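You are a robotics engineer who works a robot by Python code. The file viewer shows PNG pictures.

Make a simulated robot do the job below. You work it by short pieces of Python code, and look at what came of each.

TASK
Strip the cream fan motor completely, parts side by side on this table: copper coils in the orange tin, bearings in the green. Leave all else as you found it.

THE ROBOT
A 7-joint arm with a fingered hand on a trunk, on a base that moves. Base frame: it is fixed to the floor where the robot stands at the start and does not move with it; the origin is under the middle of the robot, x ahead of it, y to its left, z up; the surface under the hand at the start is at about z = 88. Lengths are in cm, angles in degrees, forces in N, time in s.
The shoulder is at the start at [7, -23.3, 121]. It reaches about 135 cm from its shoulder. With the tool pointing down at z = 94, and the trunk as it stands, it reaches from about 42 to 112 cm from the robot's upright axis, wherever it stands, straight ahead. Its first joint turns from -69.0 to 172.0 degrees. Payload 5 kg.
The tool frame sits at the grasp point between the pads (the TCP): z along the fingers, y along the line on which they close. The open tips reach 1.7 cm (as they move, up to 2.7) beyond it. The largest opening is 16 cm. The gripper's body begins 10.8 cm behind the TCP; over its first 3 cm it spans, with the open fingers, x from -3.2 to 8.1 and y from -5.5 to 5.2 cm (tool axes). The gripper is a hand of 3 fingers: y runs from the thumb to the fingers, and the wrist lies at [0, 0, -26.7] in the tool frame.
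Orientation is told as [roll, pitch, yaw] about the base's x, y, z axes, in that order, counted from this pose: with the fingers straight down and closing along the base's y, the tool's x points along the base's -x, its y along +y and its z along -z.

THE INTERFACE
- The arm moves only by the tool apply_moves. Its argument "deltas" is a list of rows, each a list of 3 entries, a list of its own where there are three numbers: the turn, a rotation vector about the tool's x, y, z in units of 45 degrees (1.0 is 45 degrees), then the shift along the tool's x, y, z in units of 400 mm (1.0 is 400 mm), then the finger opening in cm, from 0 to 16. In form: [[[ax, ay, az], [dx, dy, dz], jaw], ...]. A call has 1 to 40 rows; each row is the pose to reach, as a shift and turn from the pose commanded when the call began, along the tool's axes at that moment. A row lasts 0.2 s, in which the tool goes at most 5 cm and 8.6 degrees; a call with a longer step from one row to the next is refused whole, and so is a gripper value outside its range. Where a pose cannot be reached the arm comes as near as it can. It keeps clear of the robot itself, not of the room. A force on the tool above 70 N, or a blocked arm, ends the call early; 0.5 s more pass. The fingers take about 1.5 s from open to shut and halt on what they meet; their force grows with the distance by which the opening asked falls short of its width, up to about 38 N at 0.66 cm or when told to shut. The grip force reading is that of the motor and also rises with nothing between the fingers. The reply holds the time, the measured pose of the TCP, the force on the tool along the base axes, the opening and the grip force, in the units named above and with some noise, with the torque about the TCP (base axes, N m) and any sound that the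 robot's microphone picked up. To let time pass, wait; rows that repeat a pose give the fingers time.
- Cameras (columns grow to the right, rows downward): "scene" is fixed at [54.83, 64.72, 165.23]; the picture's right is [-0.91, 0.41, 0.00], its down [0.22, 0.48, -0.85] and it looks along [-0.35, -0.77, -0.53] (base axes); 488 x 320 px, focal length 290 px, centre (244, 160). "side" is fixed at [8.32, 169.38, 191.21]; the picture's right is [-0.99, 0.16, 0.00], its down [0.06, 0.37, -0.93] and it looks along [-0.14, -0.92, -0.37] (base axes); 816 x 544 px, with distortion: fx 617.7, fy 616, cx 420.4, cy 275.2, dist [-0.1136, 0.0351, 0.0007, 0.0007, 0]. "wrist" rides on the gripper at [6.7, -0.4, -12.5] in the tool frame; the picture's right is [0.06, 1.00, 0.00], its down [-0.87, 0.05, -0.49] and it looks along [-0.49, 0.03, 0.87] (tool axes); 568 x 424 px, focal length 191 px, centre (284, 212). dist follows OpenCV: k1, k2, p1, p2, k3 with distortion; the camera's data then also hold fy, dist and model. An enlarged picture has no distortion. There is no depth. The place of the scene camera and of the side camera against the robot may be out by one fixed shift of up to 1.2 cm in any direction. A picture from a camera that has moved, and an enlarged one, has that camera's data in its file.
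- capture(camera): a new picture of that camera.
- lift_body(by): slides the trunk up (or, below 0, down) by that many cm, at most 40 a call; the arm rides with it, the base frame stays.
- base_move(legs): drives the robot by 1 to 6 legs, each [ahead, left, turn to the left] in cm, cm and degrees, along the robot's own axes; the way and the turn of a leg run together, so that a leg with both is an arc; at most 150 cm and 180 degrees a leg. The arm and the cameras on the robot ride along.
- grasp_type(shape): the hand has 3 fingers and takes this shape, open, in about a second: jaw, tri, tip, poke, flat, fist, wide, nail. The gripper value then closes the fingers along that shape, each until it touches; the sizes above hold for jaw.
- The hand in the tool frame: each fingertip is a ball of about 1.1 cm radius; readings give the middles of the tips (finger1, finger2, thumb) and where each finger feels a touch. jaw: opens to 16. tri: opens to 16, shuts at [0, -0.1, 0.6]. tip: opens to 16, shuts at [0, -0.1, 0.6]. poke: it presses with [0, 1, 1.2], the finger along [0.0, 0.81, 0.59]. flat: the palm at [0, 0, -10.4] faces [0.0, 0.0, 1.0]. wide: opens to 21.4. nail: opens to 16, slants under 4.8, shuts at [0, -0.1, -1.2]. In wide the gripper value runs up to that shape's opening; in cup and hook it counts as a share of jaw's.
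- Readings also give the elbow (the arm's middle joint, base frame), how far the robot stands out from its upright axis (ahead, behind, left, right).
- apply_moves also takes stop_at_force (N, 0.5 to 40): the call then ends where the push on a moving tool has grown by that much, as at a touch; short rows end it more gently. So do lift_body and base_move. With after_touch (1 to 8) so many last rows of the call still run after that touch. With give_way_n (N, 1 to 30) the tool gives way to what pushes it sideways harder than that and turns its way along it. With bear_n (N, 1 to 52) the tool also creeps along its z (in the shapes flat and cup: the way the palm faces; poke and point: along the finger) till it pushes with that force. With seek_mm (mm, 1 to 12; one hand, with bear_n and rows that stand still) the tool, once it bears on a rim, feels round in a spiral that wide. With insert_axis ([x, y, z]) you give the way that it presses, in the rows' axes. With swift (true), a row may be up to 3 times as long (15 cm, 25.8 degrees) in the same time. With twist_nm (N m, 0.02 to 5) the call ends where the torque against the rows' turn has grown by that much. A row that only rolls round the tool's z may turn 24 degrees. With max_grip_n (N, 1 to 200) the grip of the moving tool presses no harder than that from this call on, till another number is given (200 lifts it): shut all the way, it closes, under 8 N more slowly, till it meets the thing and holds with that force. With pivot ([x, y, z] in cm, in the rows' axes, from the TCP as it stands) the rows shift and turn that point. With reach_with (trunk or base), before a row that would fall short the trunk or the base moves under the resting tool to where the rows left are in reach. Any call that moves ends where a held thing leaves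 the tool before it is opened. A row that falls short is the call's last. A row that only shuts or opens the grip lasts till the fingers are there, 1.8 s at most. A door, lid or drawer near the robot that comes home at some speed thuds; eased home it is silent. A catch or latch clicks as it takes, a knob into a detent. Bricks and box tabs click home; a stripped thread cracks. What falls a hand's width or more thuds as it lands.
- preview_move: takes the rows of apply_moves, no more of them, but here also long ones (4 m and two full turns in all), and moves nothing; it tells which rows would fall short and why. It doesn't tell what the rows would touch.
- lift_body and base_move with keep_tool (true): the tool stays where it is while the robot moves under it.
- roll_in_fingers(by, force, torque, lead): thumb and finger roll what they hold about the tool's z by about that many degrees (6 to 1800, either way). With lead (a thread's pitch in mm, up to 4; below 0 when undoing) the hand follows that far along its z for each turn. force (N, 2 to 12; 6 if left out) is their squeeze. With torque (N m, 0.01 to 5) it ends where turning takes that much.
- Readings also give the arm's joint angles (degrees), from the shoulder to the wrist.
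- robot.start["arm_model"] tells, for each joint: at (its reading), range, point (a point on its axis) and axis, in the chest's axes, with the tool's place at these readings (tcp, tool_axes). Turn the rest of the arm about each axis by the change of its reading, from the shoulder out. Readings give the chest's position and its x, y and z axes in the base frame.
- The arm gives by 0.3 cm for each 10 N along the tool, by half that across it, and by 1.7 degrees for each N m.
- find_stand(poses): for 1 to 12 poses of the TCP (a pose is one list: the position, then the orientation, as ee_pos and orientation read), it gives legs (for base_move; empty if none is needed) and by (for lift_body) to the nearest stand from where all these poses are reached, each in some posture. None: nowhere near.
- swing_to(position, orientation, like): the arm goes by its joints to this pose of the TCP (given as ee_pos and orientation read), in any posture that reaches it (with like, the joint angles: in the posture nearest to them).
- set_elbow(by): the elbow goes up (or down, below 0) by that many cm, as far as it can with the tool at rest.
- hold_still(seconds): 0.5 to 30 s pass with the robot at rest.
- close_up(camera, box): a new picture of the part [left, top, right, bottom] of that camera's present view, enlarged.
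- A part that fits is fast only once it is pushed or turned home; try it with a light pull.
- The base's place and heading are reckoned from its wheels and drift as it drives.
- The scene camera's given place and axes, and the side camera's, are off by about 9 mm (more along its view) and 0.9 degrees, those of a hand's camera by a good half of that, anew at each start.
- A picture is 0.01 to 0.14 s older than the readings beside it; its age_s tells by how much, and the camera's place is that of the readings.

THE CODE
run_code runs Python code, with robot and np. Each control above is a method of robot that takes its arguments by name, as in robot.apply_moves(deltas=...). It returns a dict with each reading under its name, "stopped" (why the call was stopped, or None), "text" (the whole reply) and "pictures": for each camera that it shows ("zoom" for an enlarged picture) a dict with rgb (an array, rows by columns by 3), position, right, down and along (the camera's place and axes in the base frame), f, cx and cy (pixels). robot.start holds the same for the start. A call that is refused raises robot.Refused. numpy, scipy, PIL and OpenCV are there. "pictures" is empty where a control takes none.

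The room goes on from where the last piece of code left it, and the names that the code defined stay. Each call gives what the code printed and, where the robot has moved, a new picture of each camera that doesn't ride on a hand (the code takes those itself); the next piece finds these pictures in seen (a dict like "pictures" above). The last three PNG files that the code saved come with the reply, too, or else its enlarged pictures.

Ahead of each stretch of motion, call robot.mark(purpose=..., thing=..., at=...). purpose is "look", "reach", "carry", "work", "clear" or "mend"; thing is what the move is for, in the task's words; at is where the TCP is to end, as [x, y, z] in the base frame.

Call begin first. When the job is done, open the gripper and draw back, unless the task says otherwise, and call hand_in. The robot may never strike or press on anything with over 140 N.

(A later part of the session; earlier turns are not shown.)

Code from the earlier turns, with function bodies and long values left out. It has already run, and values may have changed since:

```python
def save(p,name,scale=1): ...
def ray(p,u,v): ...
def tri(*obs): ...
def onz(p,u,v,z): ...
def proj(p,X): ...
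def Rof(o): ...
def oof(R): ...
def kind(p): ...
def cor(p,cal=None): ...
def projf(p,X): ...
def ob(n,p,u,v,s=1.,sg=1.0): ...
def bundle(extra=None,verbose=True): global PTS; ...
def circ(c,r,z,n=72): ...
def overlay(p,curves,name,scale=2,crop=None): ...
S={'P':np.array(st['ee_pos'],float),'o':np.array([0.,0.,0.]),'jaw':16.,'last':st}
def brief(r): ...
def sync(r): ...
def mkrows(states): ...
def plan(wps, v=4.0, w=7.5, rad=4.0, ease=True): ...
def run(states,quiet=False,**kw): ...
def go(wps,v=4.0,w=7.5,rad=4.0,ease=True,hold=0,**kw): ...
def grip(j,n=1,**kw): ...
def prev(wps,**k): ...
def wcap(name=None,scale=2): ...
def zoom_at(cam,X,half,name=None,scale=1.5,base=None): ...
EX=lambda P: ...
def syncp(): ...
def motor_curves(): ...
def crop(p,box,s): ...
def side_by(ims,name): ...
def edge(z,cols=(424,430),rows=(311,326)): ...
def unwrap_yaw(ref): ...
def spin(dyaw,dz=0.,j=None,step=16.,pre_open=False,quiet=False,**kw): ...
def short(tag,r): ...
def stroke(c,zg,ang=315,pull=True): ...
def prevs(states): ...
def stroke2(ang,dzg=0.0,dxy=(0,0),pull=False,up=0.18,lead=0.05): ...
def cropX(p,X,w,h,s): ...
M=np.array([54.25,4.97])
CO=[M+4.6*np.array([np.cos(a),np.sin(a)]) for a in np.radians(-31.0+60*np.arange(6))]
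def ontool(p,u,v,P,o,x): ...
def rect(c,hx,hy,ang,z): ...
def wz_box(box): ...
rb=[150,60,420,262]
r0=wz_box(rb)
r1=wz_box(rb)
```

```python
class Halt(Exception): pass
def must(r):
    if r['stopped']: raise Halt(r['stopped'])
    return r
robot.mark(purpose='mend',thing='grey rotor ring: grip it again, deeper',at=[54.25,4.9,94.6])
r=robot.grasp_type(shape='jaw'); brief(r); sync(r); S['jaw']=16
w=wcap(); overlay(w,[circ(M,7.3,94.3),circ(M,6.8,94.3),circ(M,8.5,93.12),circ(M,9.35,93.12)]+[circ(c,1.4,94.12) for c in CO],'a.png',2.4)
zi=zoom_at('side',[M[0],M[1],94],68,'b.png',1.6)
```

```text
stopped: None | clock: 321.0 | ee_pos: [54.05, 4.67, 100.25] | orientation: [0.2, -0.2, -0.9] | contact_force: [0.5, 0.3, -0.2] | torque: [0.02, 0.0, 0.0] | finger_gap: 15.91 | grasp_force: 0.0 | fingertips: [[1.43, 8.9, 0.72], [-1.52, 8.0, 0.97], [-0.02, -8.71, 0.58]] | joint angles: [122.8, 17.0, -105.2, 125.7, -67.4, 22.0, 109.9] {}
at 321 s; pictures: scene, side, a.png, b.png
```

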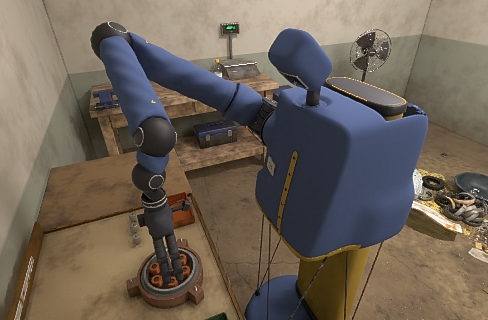

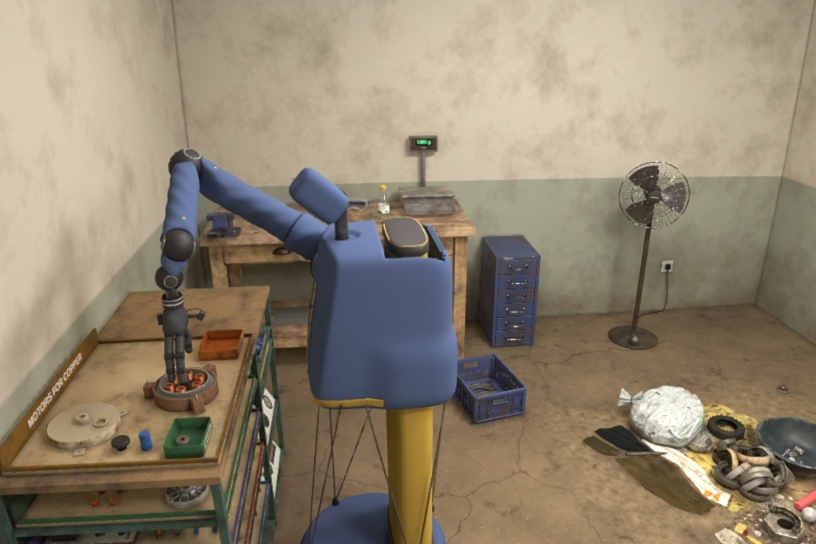

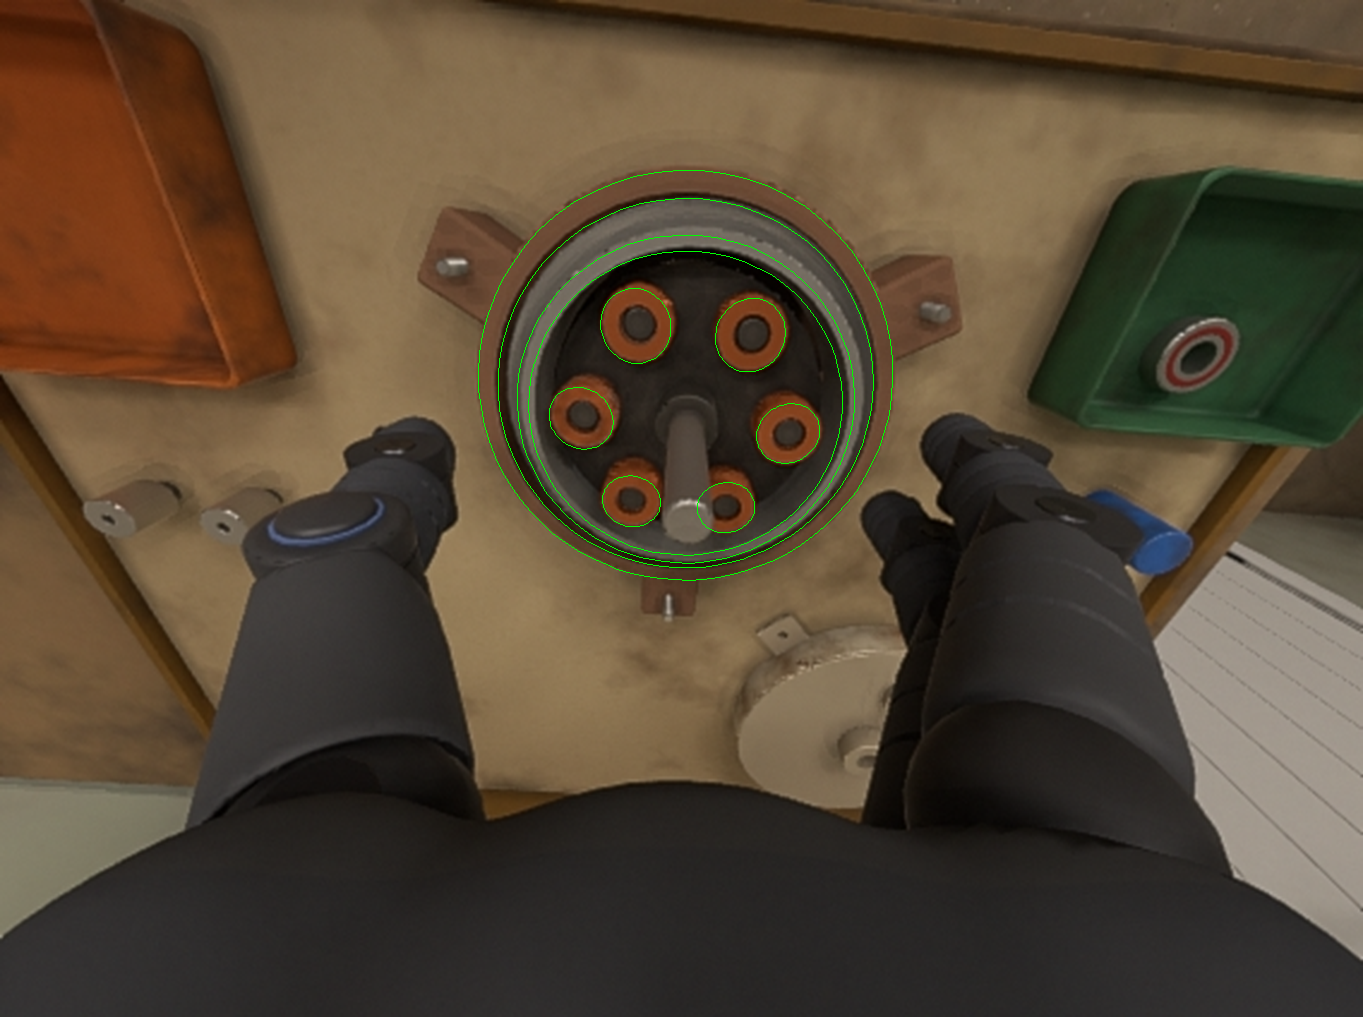

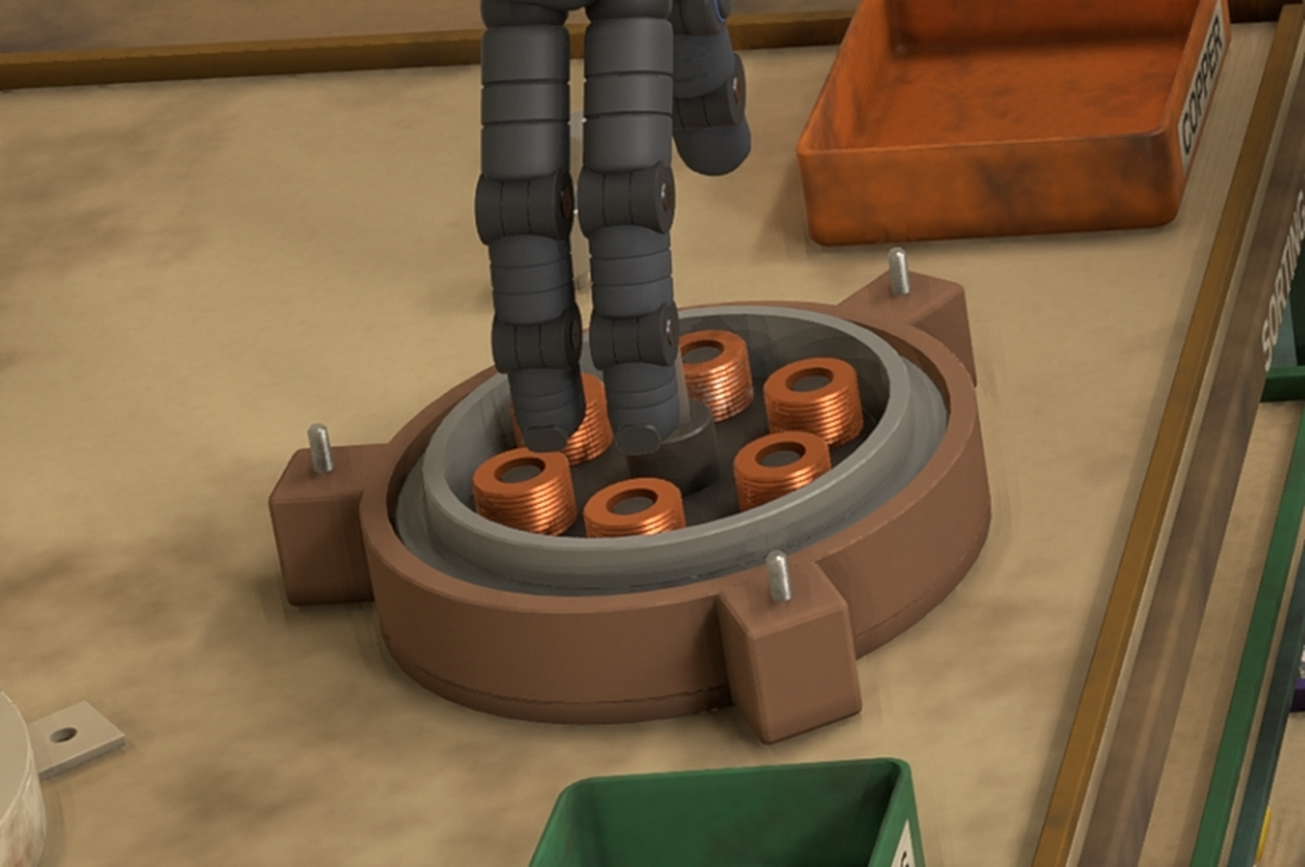

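```python
r=must(go([dict(p=[54.25,5.05,96.2],o=[0.4,0,-1],j=15.7),dict(z=95.05,v=0.6)],v=1.8,rad=0.5))
r=must(grip(14.45,max_grip_n=6))
dz=r['ee_pos'][2]-S['P'][2]
r=go([dict(z=94.1-dz)],v=0.2,ease=False,hold=2)
zq=zoom_at('side',[M[0],M[1]+6,94],68); cropX(zq,[M[0],M[1]+8,94.3],240,160,5).save('a.png')
```

```text
stopped: None | clock: 322.4 | ee_pos: [54.18, 5.21, 95.31] | orientation: [0.1, -0.2, -0.9] | contact_force: [0.1, 0.7, -0.2] | torque: [0.0, -0.02, 0.01] | finger_gap: 15.86 | grasp_force: 0.1 | fingertips: [[1.5, 8.9, 0.59], [-1.53, 9.05, 0.69], [0.01, -9.09, 0.51]] | joint angles: [119.2, 15.6, -107.6, 125.9, -66.1, 17.1, 110.5] {"joints allow a turn about the tool's z of": [60.0, -280.0]}
stopped: None | clock: 323.7 | ee_pos: [54.19, 5.22, 95.33] | orientation: [0.2, -0.2, -0.9] | contact_force: [-0.4, 0.1, -0.3] | torque: [-0.03, -0.01, -0.01] | finger_gap: 14.52 | grasp_force: 0.3 | fingertips: [[1.56, 8.22, 0.69], [-1.49, 8.25, 0.72], [0.0, -8.43, 0.45]] | joint angles: [119.2, 15.7, -107.6, 125.9, -66.1, 17.0, 110.5] {'mean force': [-0.02, -0.03, 0.21], "joints allow a turn about the tool's z of": [60.0, -280.0]}
stopped: None | clock: 326.0 | ee_pos: [54.23, 5.41, 94.64] | orientation: [-0.1, -0.3, -1.0] | contact_force: [-1.8, -0.1, 21.7] | torque: [-0.19, -0.01, -0.05] | finger_gap: 14.59 | grasp_force: 0.1 | fingertips: [[1.48, 8.33, 0.57], [-1.52, 8.35, 0.69], [-0.02, -8.5, 0.57]] | joint angles: [118.5, 15.2, -107.9, 125.4, -66.4, 16.5, 110.3] {'mean force': [-2.0, -0.37, 19.34], 'touch': [[1.52, 8.32, 1.52], [-1.52, 8.42, 1.5], [0.07, -9.55, 1.55]], "joints allow a turn about the tool's z of": [60.0, -280.0]}
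at 326 s; pictures: scene, side, a.png
```

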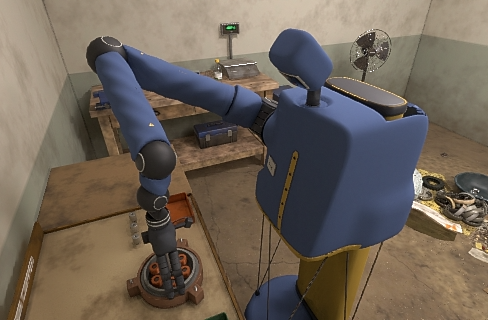

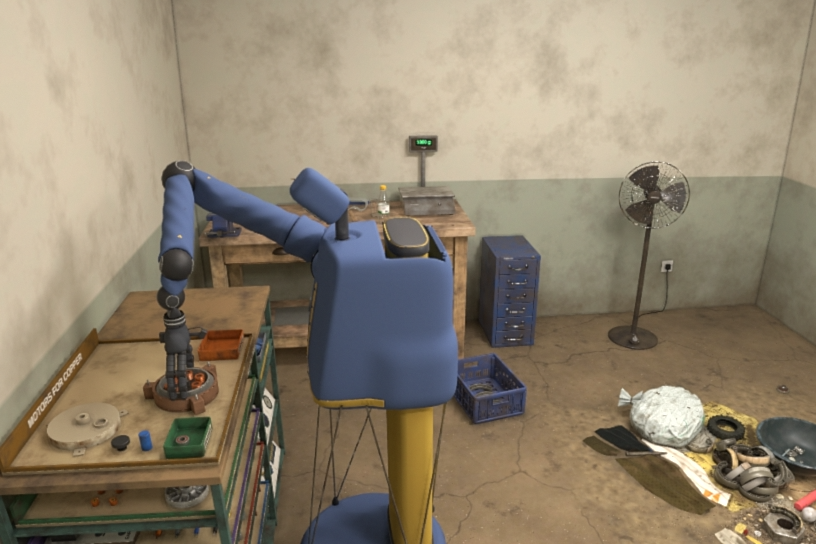

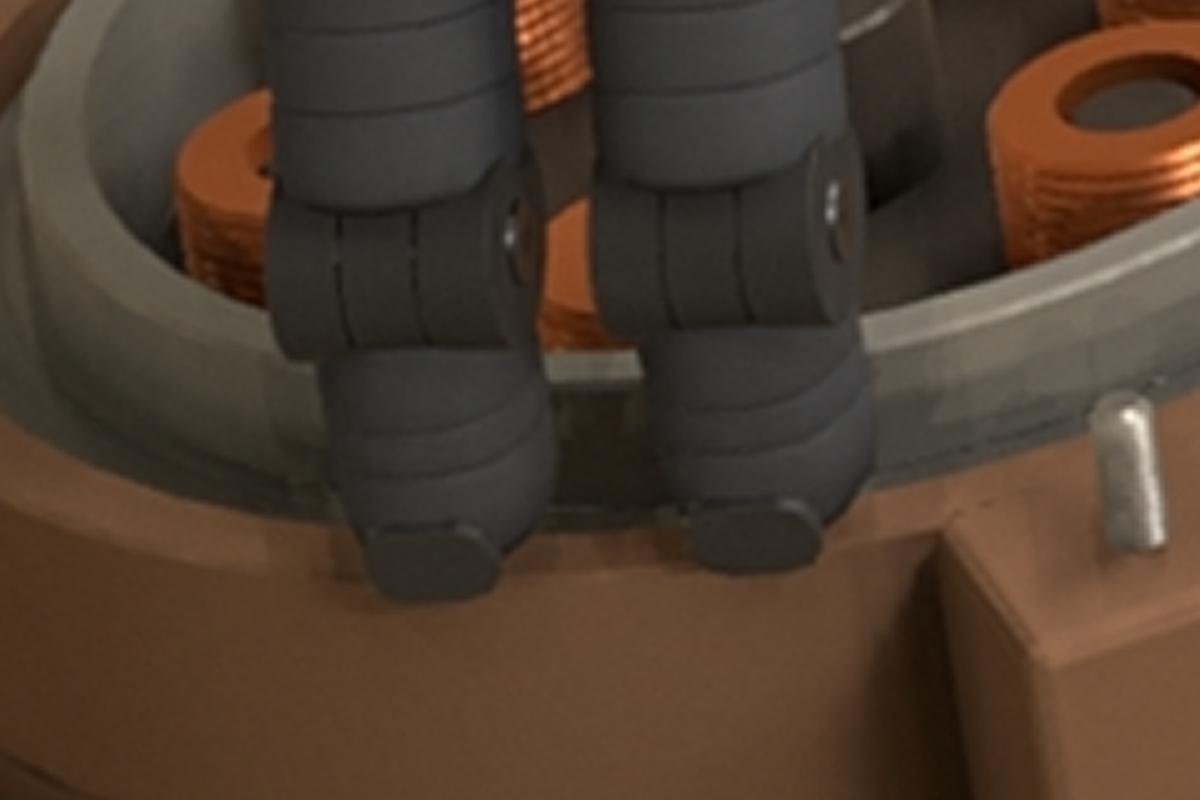

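```python
Pp=S['P'].copy()
r=must(run([np.r_[Pp+[0,-0.1,0.6],S['o'],14.45],np.r_[Pp+[0,-0.3,0.6],S['o'],14.45],np.r_[Pp+[0,-0.3,0.6],S['o'],0]],max_grip_n=8))
r=must(run([np.r_[Pp+[0,-0.3,0.6-d],S['o'],0] for d in (0.2,0.4,0.65,0.65)]))
r=must(grip(0,n=3,max_grip_n=30))
zq=zoom_at('side',[M[0],M[1]+6,94],68); cropX(zq,[M[0],M[1]+8,94.3],240,160,5).save('a.png')
rb=[130,60,440,291]
r0=wz_box(rb); save(r0,'b.png',2)
```

```text
stopped: None | clock: 327.1 | ee_pos: [54.27, 4.92, 94.82] | orientation: [-0.1, -0.2, -1.0] | contact_force: [-0.8, -0.5, 2.9] | torque: [-0.15, -0.01, 0.02] | finger_gap: 14.4 | grasp_force: 2.8 | fingertips: [[1.49, 8.49, 0.57], [-1.47, 8.53, 0.6], [0.03, -8.1, 0.31]] | joint angles: [118.6, 15.7, -107.8, 125.8, -66.5, 16.5, 110.2] {'touch': [[1.41, 7.96, 0.86], [-1.41, 8.07, 1.09], [0.26, -8.72, 1.48]], "joints allow a turn about the tool's z of": [60.0, -280.0]}
stopped: None | clock: 328.0 | ee_pos: [54.21, 5.12, 94.74] | orientation: [0.1, -0.2, -1.0] | contact_force: [0.6, -1.7, 25.9] | torque: [0.24, 0.04, -0.05] | finger_gap: 14.33 | grasp_force: 8.0 | fingertips: [[1.57, 8.29, 0.51], [-1.54, 8.37, 0.75], [-0.07, -8.21, 0.5]] | joint angles: [118.4, 15.6, -107.7, 125.5, -66.5, 16.4, 110.1] {'touch': [[1.58, 8.66, 1.49], [-1.35, 8.7, 1.56], [0.16, -8.89, 1.49]], "joints allow a turn about the tool's z of": [60.0, -280.0]}
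stopped: None | clock: 328.8 | ee_pos: [54.22, 5.14, 94.79] | orientation: [0.2, -0.2, -0.9] | contact_force: [0.5, -1.2, 26.4] | torque: [-0.22, 0.02, 0.06] | finger_gap: 14.1 | grasp_force: 30.6 | fingertips: [[1.5, 8.08, 0.69], [-1.51, 8.13, 0.73], [-0.02, -8.08, 0.49]] | joint angles: [118.4, 15.7, -107.7, 125.5, -66.4, 16.4, 110.0] {'mean force': [-0.3, -1.12, 25.64], 'touch': [[1.5, 7.86, 1.06], [-1.3, 8.07, 1.23], [0.22, -7.93, 1.0]], "joints allow a turn about the tool's z of": [60.0, -280.0]}
at 329 s; pictures: scene, side, a.png, b.png
```

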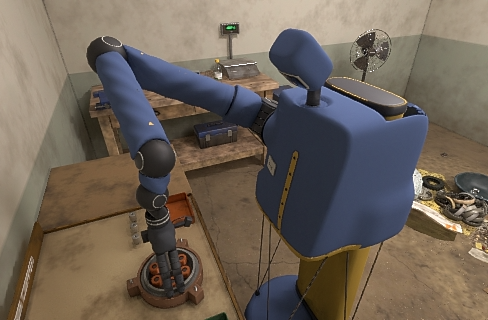

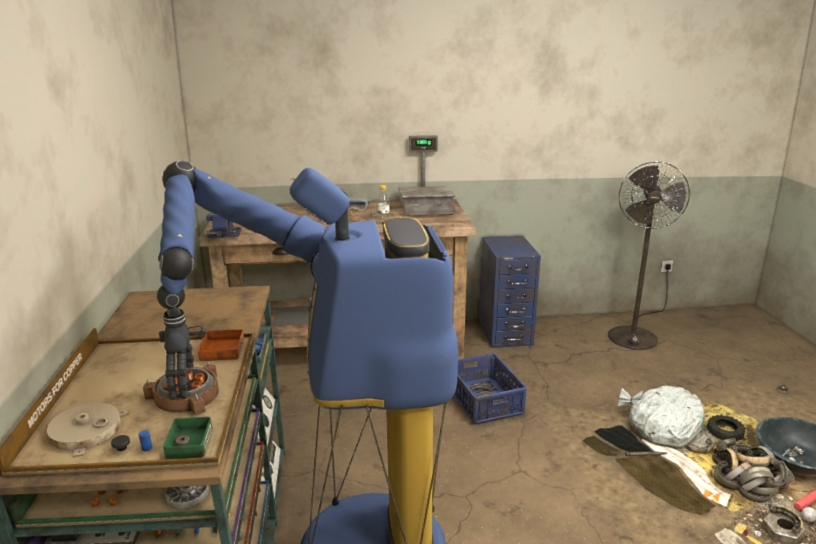

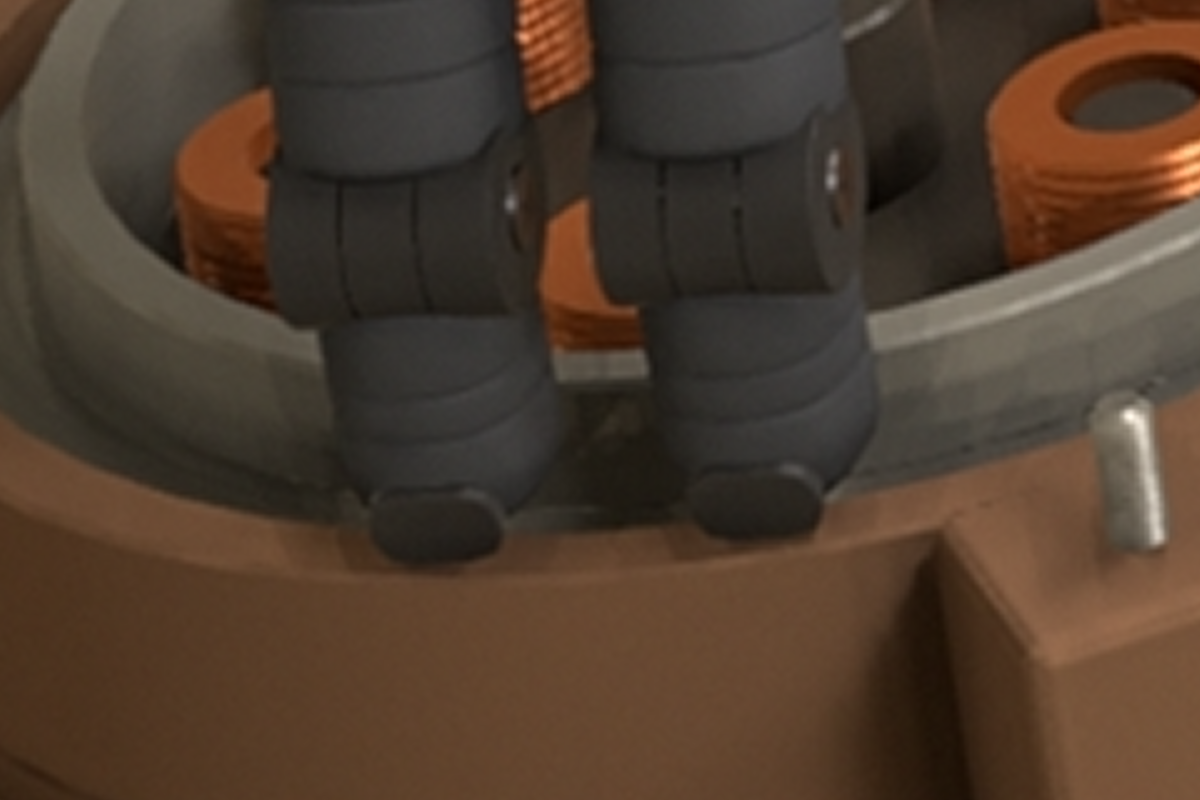

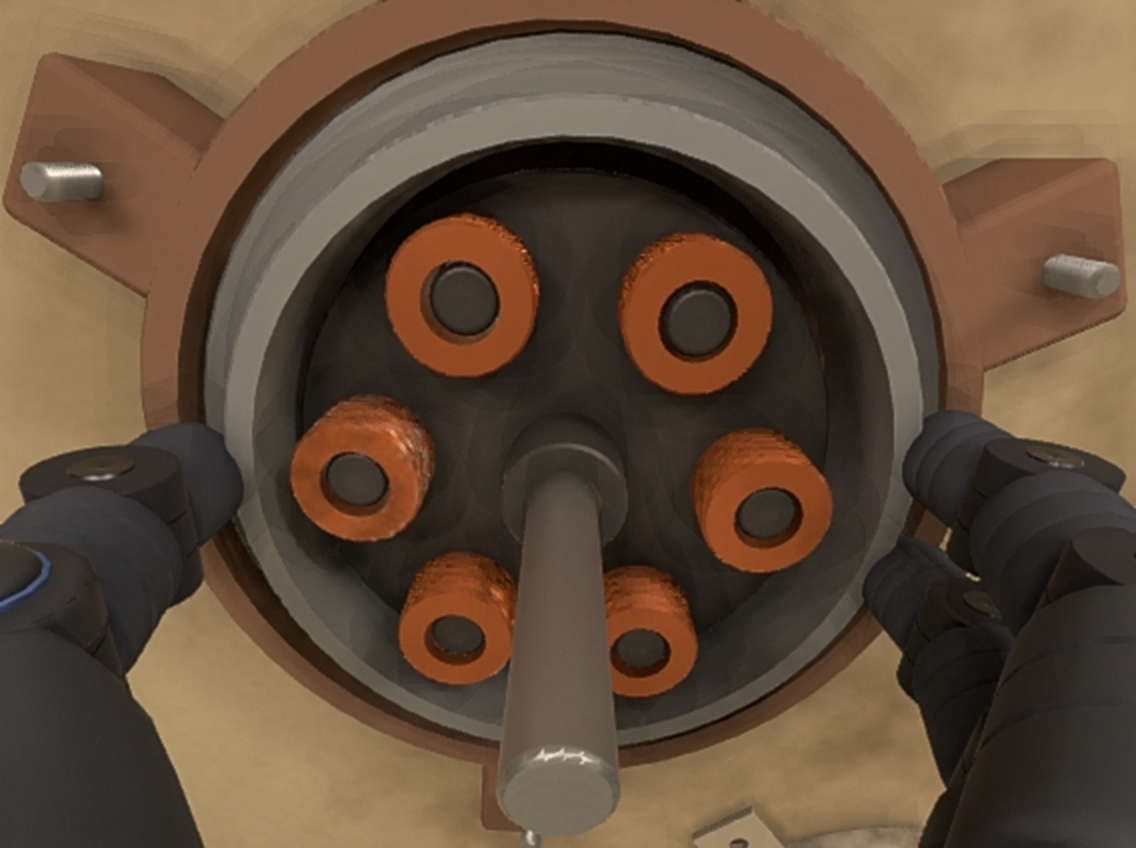

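```python
robot.mark(purpose='work',thing='grey rotor ring: lift it out of the housing',at=[54.25,5.0,99.6])
r=must(go([dict(p=S['P']+[0,-0.05,2.6])],v=0.3,ease=False,hold=2))
r1=wz_box(rb); save(r1,'b.png',2)
zq=zoom_at('side',[M[0],M[1]+6,94],68); cropX(zq,[M[0],M[1]+8,95.9],240,160,5).save('a.png')
```

```text
stopped: None | clock: 331.2 | ee_pos: [54.3, 4.88, 96.64] | orientation: [0.2, -0.1, -0.9] | contact_force: [-0.3, -0.9, -6.8] | torque: [-0.03, -0.01, 0.0] | finger_gap: 14.01 | grasp_force: 30.0 | fingertips: [[1.5, 8.08, 0.69], [-1.51, 8.13, 0.73], [0.02, -7.96, 0.46]] | joint angles: [119.8, 16.3, -106.7, 125.9, -66.9, 18.2, 110.1] {'mean force': [0.07, -0.53, -7.18], 'touch': [[1.4, 7.33, 0.6], [-1.31, 7.41, 0.63], [0.09, -7.1, 0.63]], "joints allow a turn about the tool's z of": [60.0, -280.0]}
at 331 s; pictures: scene, side, b.png, a.png
```

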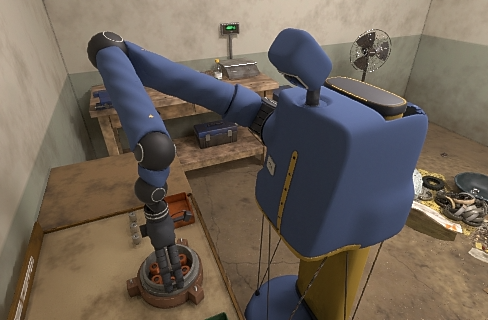

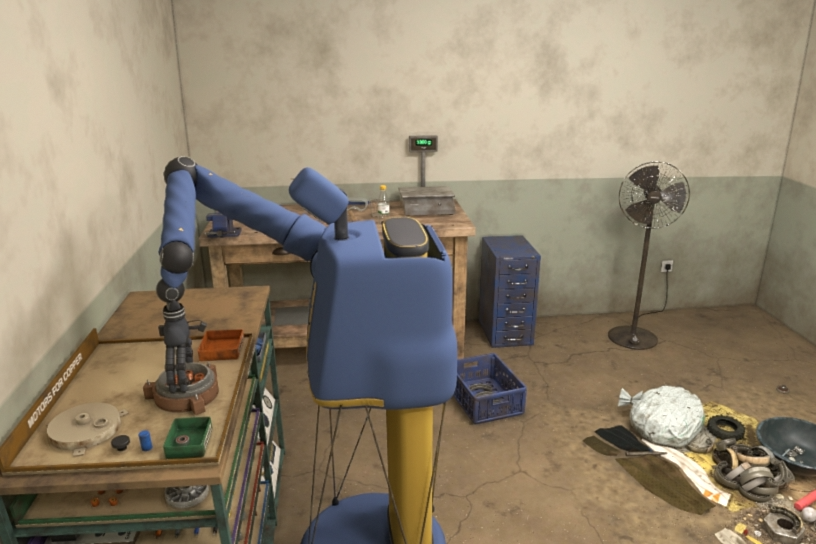

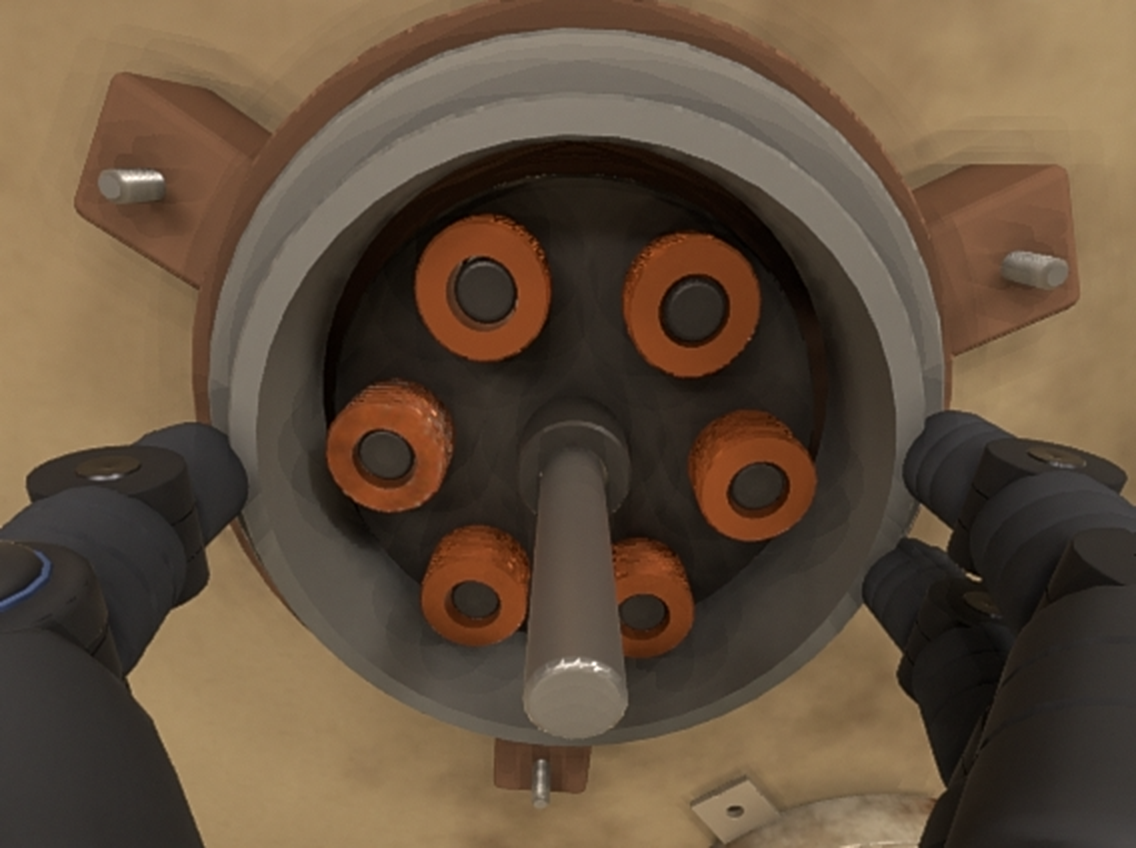

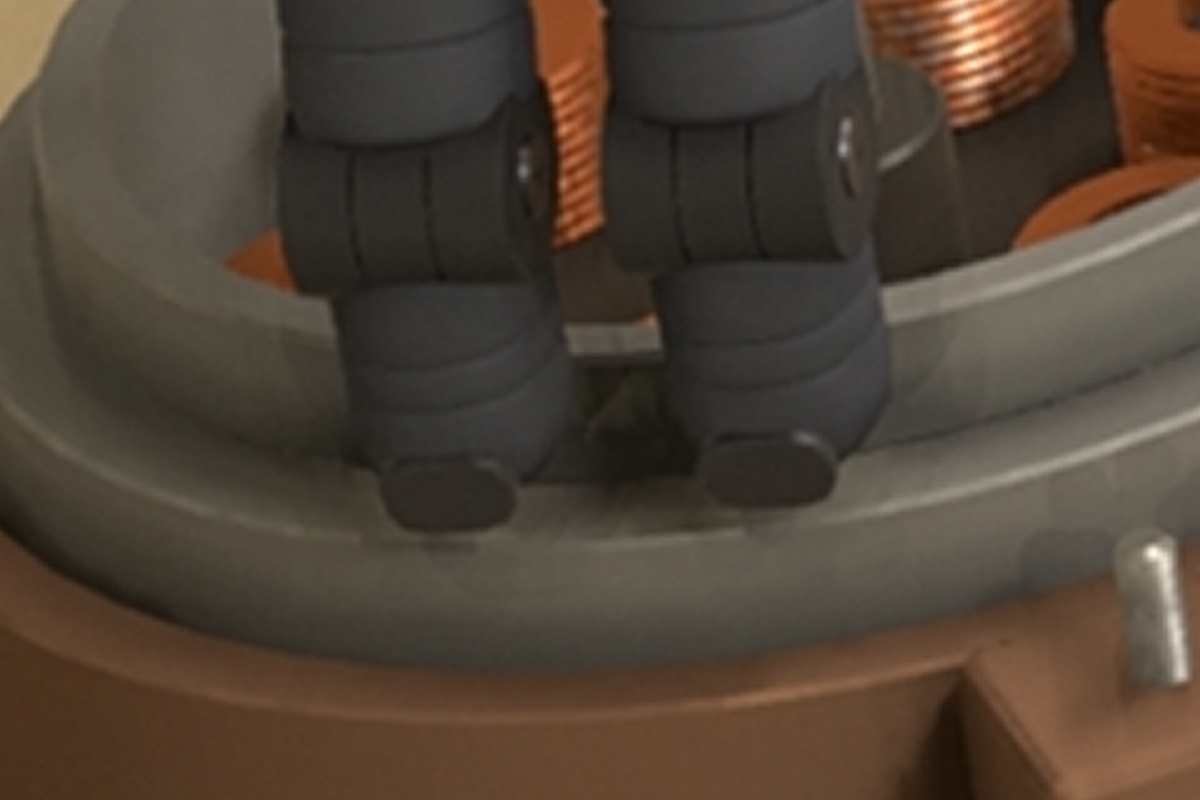

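```python
robot.mark(purpose='mend',thing='grey rotor ring: rest it raised for a deeper grip',at=[51.7,4.95,98.7])
off=np.array(r['ee_pos'])-S['P']
r=must(go([dict(p=np.array([54.25,4.95,99.85])-off,r=0.4),dict(p=np.array([51.7,4.95,99.7])-off,o=[0.2,-4,-1])],v=0.45,w=0.8,ease=False))
r=go([dict(z=98.0-off[2])],v=0.2,ease=False,stop_at_force=6.5)
zoom_at('side',[M[0],M[1],95],68,'a.png',1.5); zoom_at('scene',[M[0],M[1],95],50,'b.png',2); wcap('c.png')
```

```text
stopped: None | clock: 334.3 | ee_pos: [51.59, 4.96, 99.57] | orientation: [0.1, -3.8, -1.0] | contact_force: [0.5, 0.4, -7.1] | torque: [-0.02, -0.01, -0.02] | finger_gap: 14.01 | grasp_force: 30.4 | fingertips: [[1.5, 8.08, 0.69], [-1.51, 8.13, 0.73], [0.02, -7.96, 0.46]] | joint angles: [123.2, 15.8, -104.2, 130.4, -67.3, 17.6, 115.5] {'touch': [[1.44, 7.33, 0.64], [-1.25, 7.38, 0.58], [0.11, -7.09, 0.73]], "joints allow a turn about the tool's z of": [50.0, -290.0]}
stopped: stopped in row 7: the force on the tool changed by as much as was asked; the commanded pose now lies on the row's line, as far along as the tool got | clock: 336.2 | ee_pos: [51.58, 4.88, 98.84] | orientation: [0.1, -3.8, -1.0] | contact_force: [0.5, 0.6, -5.0] | torque: [-0.03, 0.0, 0.01] | finger_gap: 14.01 | grasp_force: 29.9 | fingertips: [[1.5, 8.08, 0.69], [-1.51, 8.13, 0.73], [0.02, -7.96, 0.46]] | joint angles: [122.5, 15.7, -104.5, 130.5, -67.3, 16.8, 115.6] {'touch': [[1.4, 7.47, 0.58], [-1.27, 7.43, 0.53], [0.09, -7.11, 0.65]], "joints allow a turn about the tool's z of": [50.0, -290.0], 'stopped in row 7': "the force on the tool changed by as much as was asked; the commanded pose now lies on the row's line, as far along as the tool got"}
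at 336 s; pictures: scene, side, a.png, b.png, c.png
```

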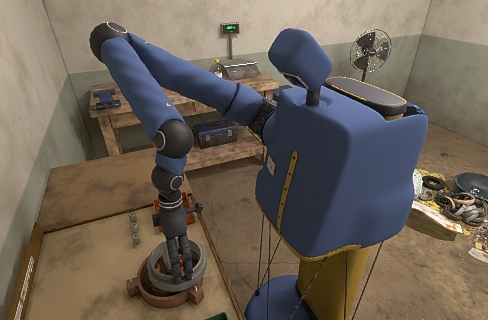

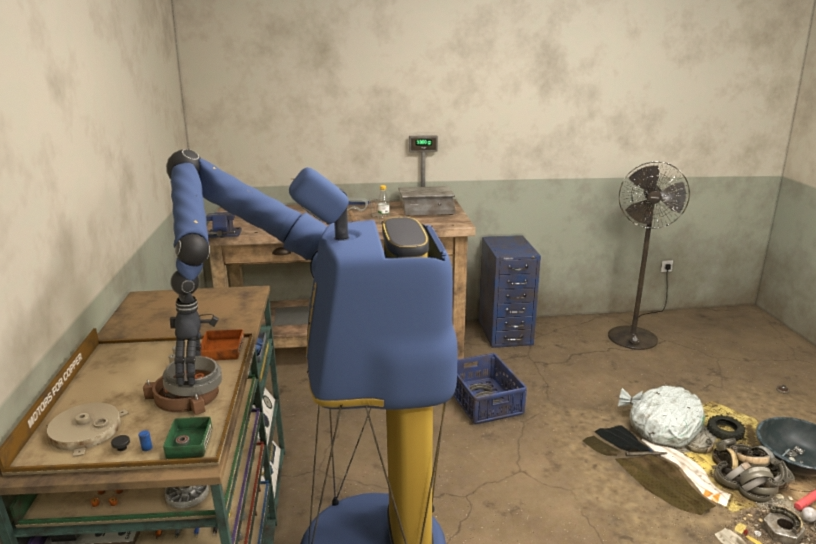

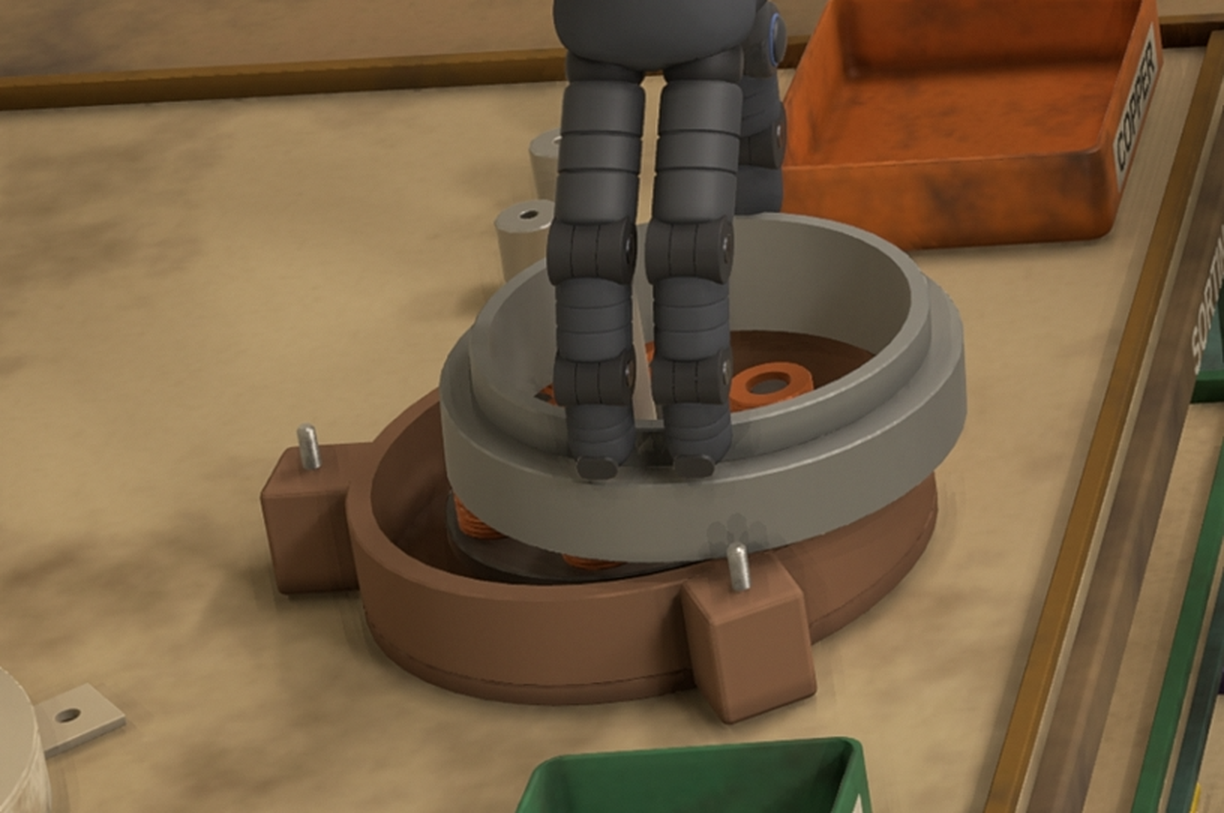

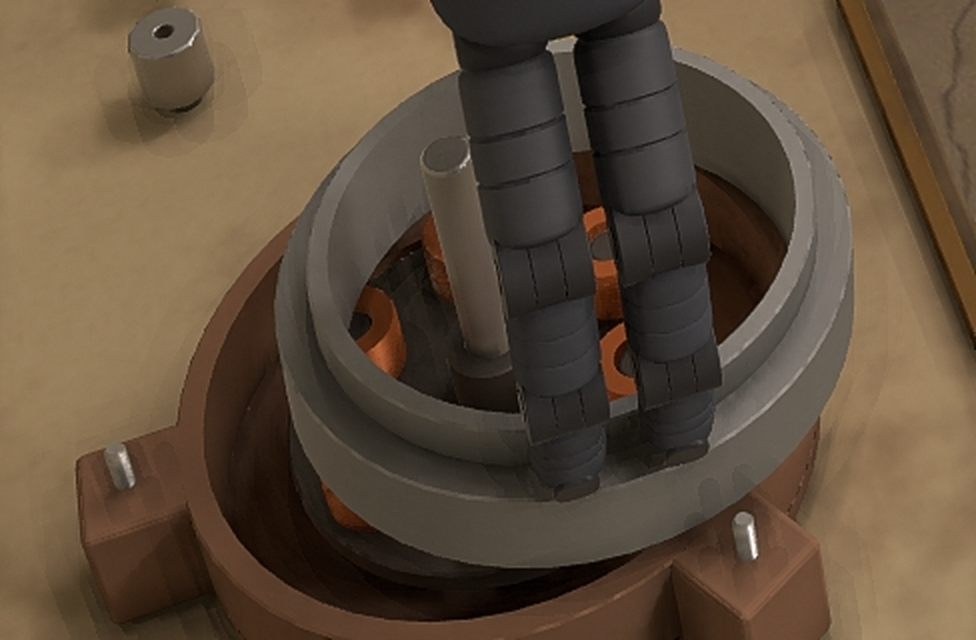

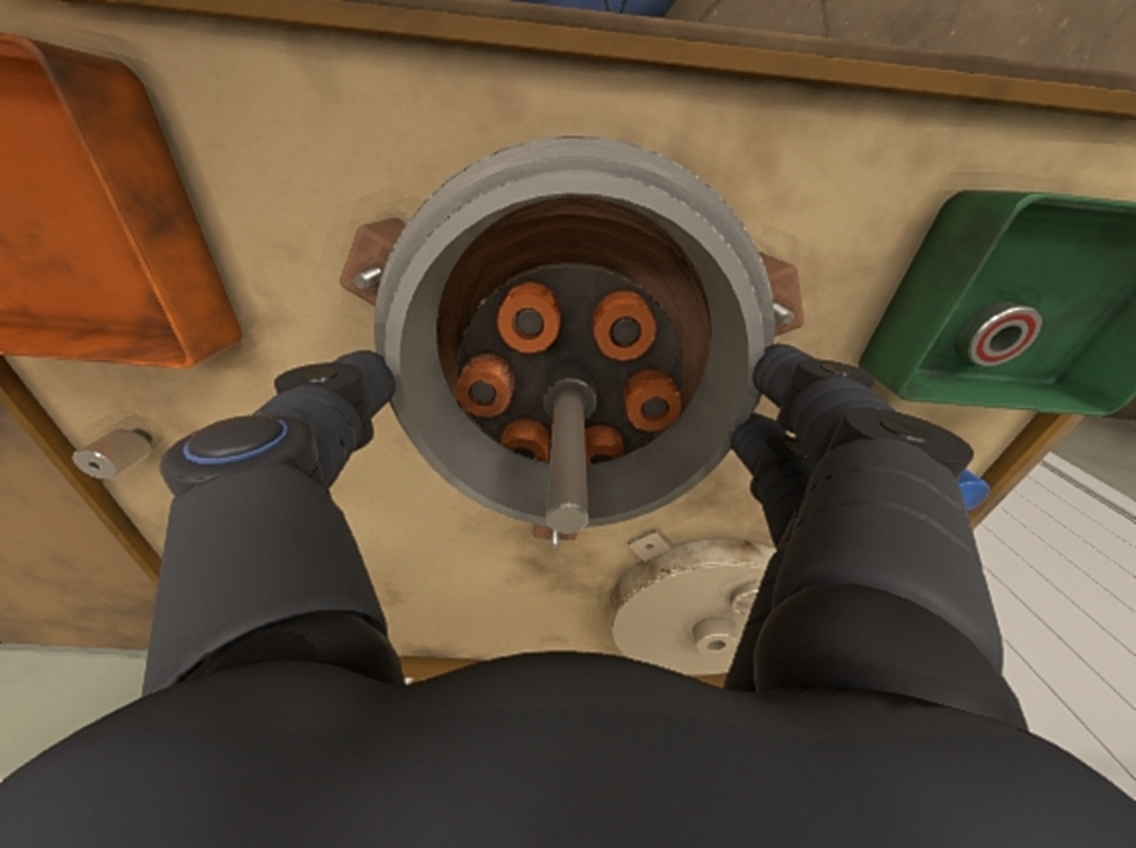

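```python
r=must(run([np.r_[S['P']-[0,0,0.25],S['o'],0]]*3))
r=must(grip(14.9))
r=go([dict(p=S['P']+np.array([0.08,0,-1.2]))],v=0.2,ease=False,stop_at_force=5)
r=must(run([np.r_[S['P']-[0,0,0.12],S['o'],0]]*3,max_grip_n=30))
zq=zoom_at('side',[M[0],M[1],95],68,'a.png',1.5); wcap('c.png')
```

```text
stopped: None | clock: 336.8 | ee_pos: [51.54, 4.87, 98.79] | orientation: [0.1, -3.8, -1.0] | contact_force: [0.9, 1.2, 1.3] | torque: [-0.03, 0.01, -0.05] | finger_gap: 14.0 | grasp_force: 30.2 | fingertips: [[1.5, 8.08, 0.69], [-1.51, 8.13, 0.73], [0.02, -7.96, 0.46]] | joint angles: [122.4, 15.7, -104.5, 130.5, -67.3, 16.7, 115.7] {'mean force': [1.06, 0.8, 1.17], 'touch': [[1.47, 7.37, 0.63], [-1.26, 7.42, 0.56], [0.17, -7.11, 0.59]], "joints allow a turn about the tool's z of": [50.0, -290.0]}
stopped: None | clock: 338.8 | ee_pos: [51.55, 4.88, 98.75] | orientation: [0.2, -3.7, -1.0] | contact_force: [0.3, 1.5, 0.0] | torque: [-0.02, 0.01, -0.03] | finger_gap: 14.89 | grasp_force: 0.0 | fingertips: [[1.55, 8.42, 0.66], [-1.48, 8.39, 0.72], [0.0, -8.66, 0.56]] | joint angles: [122.4, 15.9, -104.4, 130.6, -67.4, 16.7, 115.6] {'mean force': [-0.8, 0.18, -1.63], "joints allow a turn about the tool's z of": [50.0, -290.0]}
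stopped: stopped in row 5: the force on the tool changed by as much as was asked; the commanded pose now lies on the row's line, as far along as the tool got | clock: 340.3 | ee_pos: [51.79, 4.98, 98.21] | orientation: [0.1, -4.0, -0.8] | contact_force: [0.0, 0.1, 2.8] | torque: [0.08, 0.02, 0.01] | finger_gap: 14.85 | grasp_force: 0.0 | fingertips: [[1.51, 8.49, 0.62], [-1.56, 8.59, 0.64], [0.0, -8.68, 0.44]] | joint angles: [121.8, 15.5, -104.7, 130.5, -67.5, 15.7, 115.5] {'touch': [[1.57, 8.34, 1.49], None, [0.05, -8.29, 1.52]], "joints allow a turn about the tool's z of": [50.0, -290.0], 'stopped in row 5': "the force on the tool changed by as much as was asked; the commanded pose now lies on the row's line, as far along as the tool got"}
stopped: None | clock: 341.4 | ee_pos: [51.7, 4.97, 98.14] | orientation: [0.1, -4.1, -0.9] | contact_force: [0.3, 0.7, 5.6] | torque: [-0.14, 0.01, 0.0] | finger_gap: 13.97 | grasp_force: 30.2 | fingertips: [[1.47, 8.0, 0.73], [-1.5, 8.05, 0.62], [0.0, -8.12, 0.59]] | joint angles: [121.9, 15.4, -104.6, 130.5, -67.6, 15.8, 115.7] {'mean force': [1.11, 0.29, 4.48], 'touch': [[1.36, 7.39, 0.82], [-1.46, 7.24, 0.72], [0.04, -7.32, 0.46]], "joints allow a turn about the tool's z of": [50.0, -290.0]}
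at 341 s; pictures: scene, side, a.png, c.png
```

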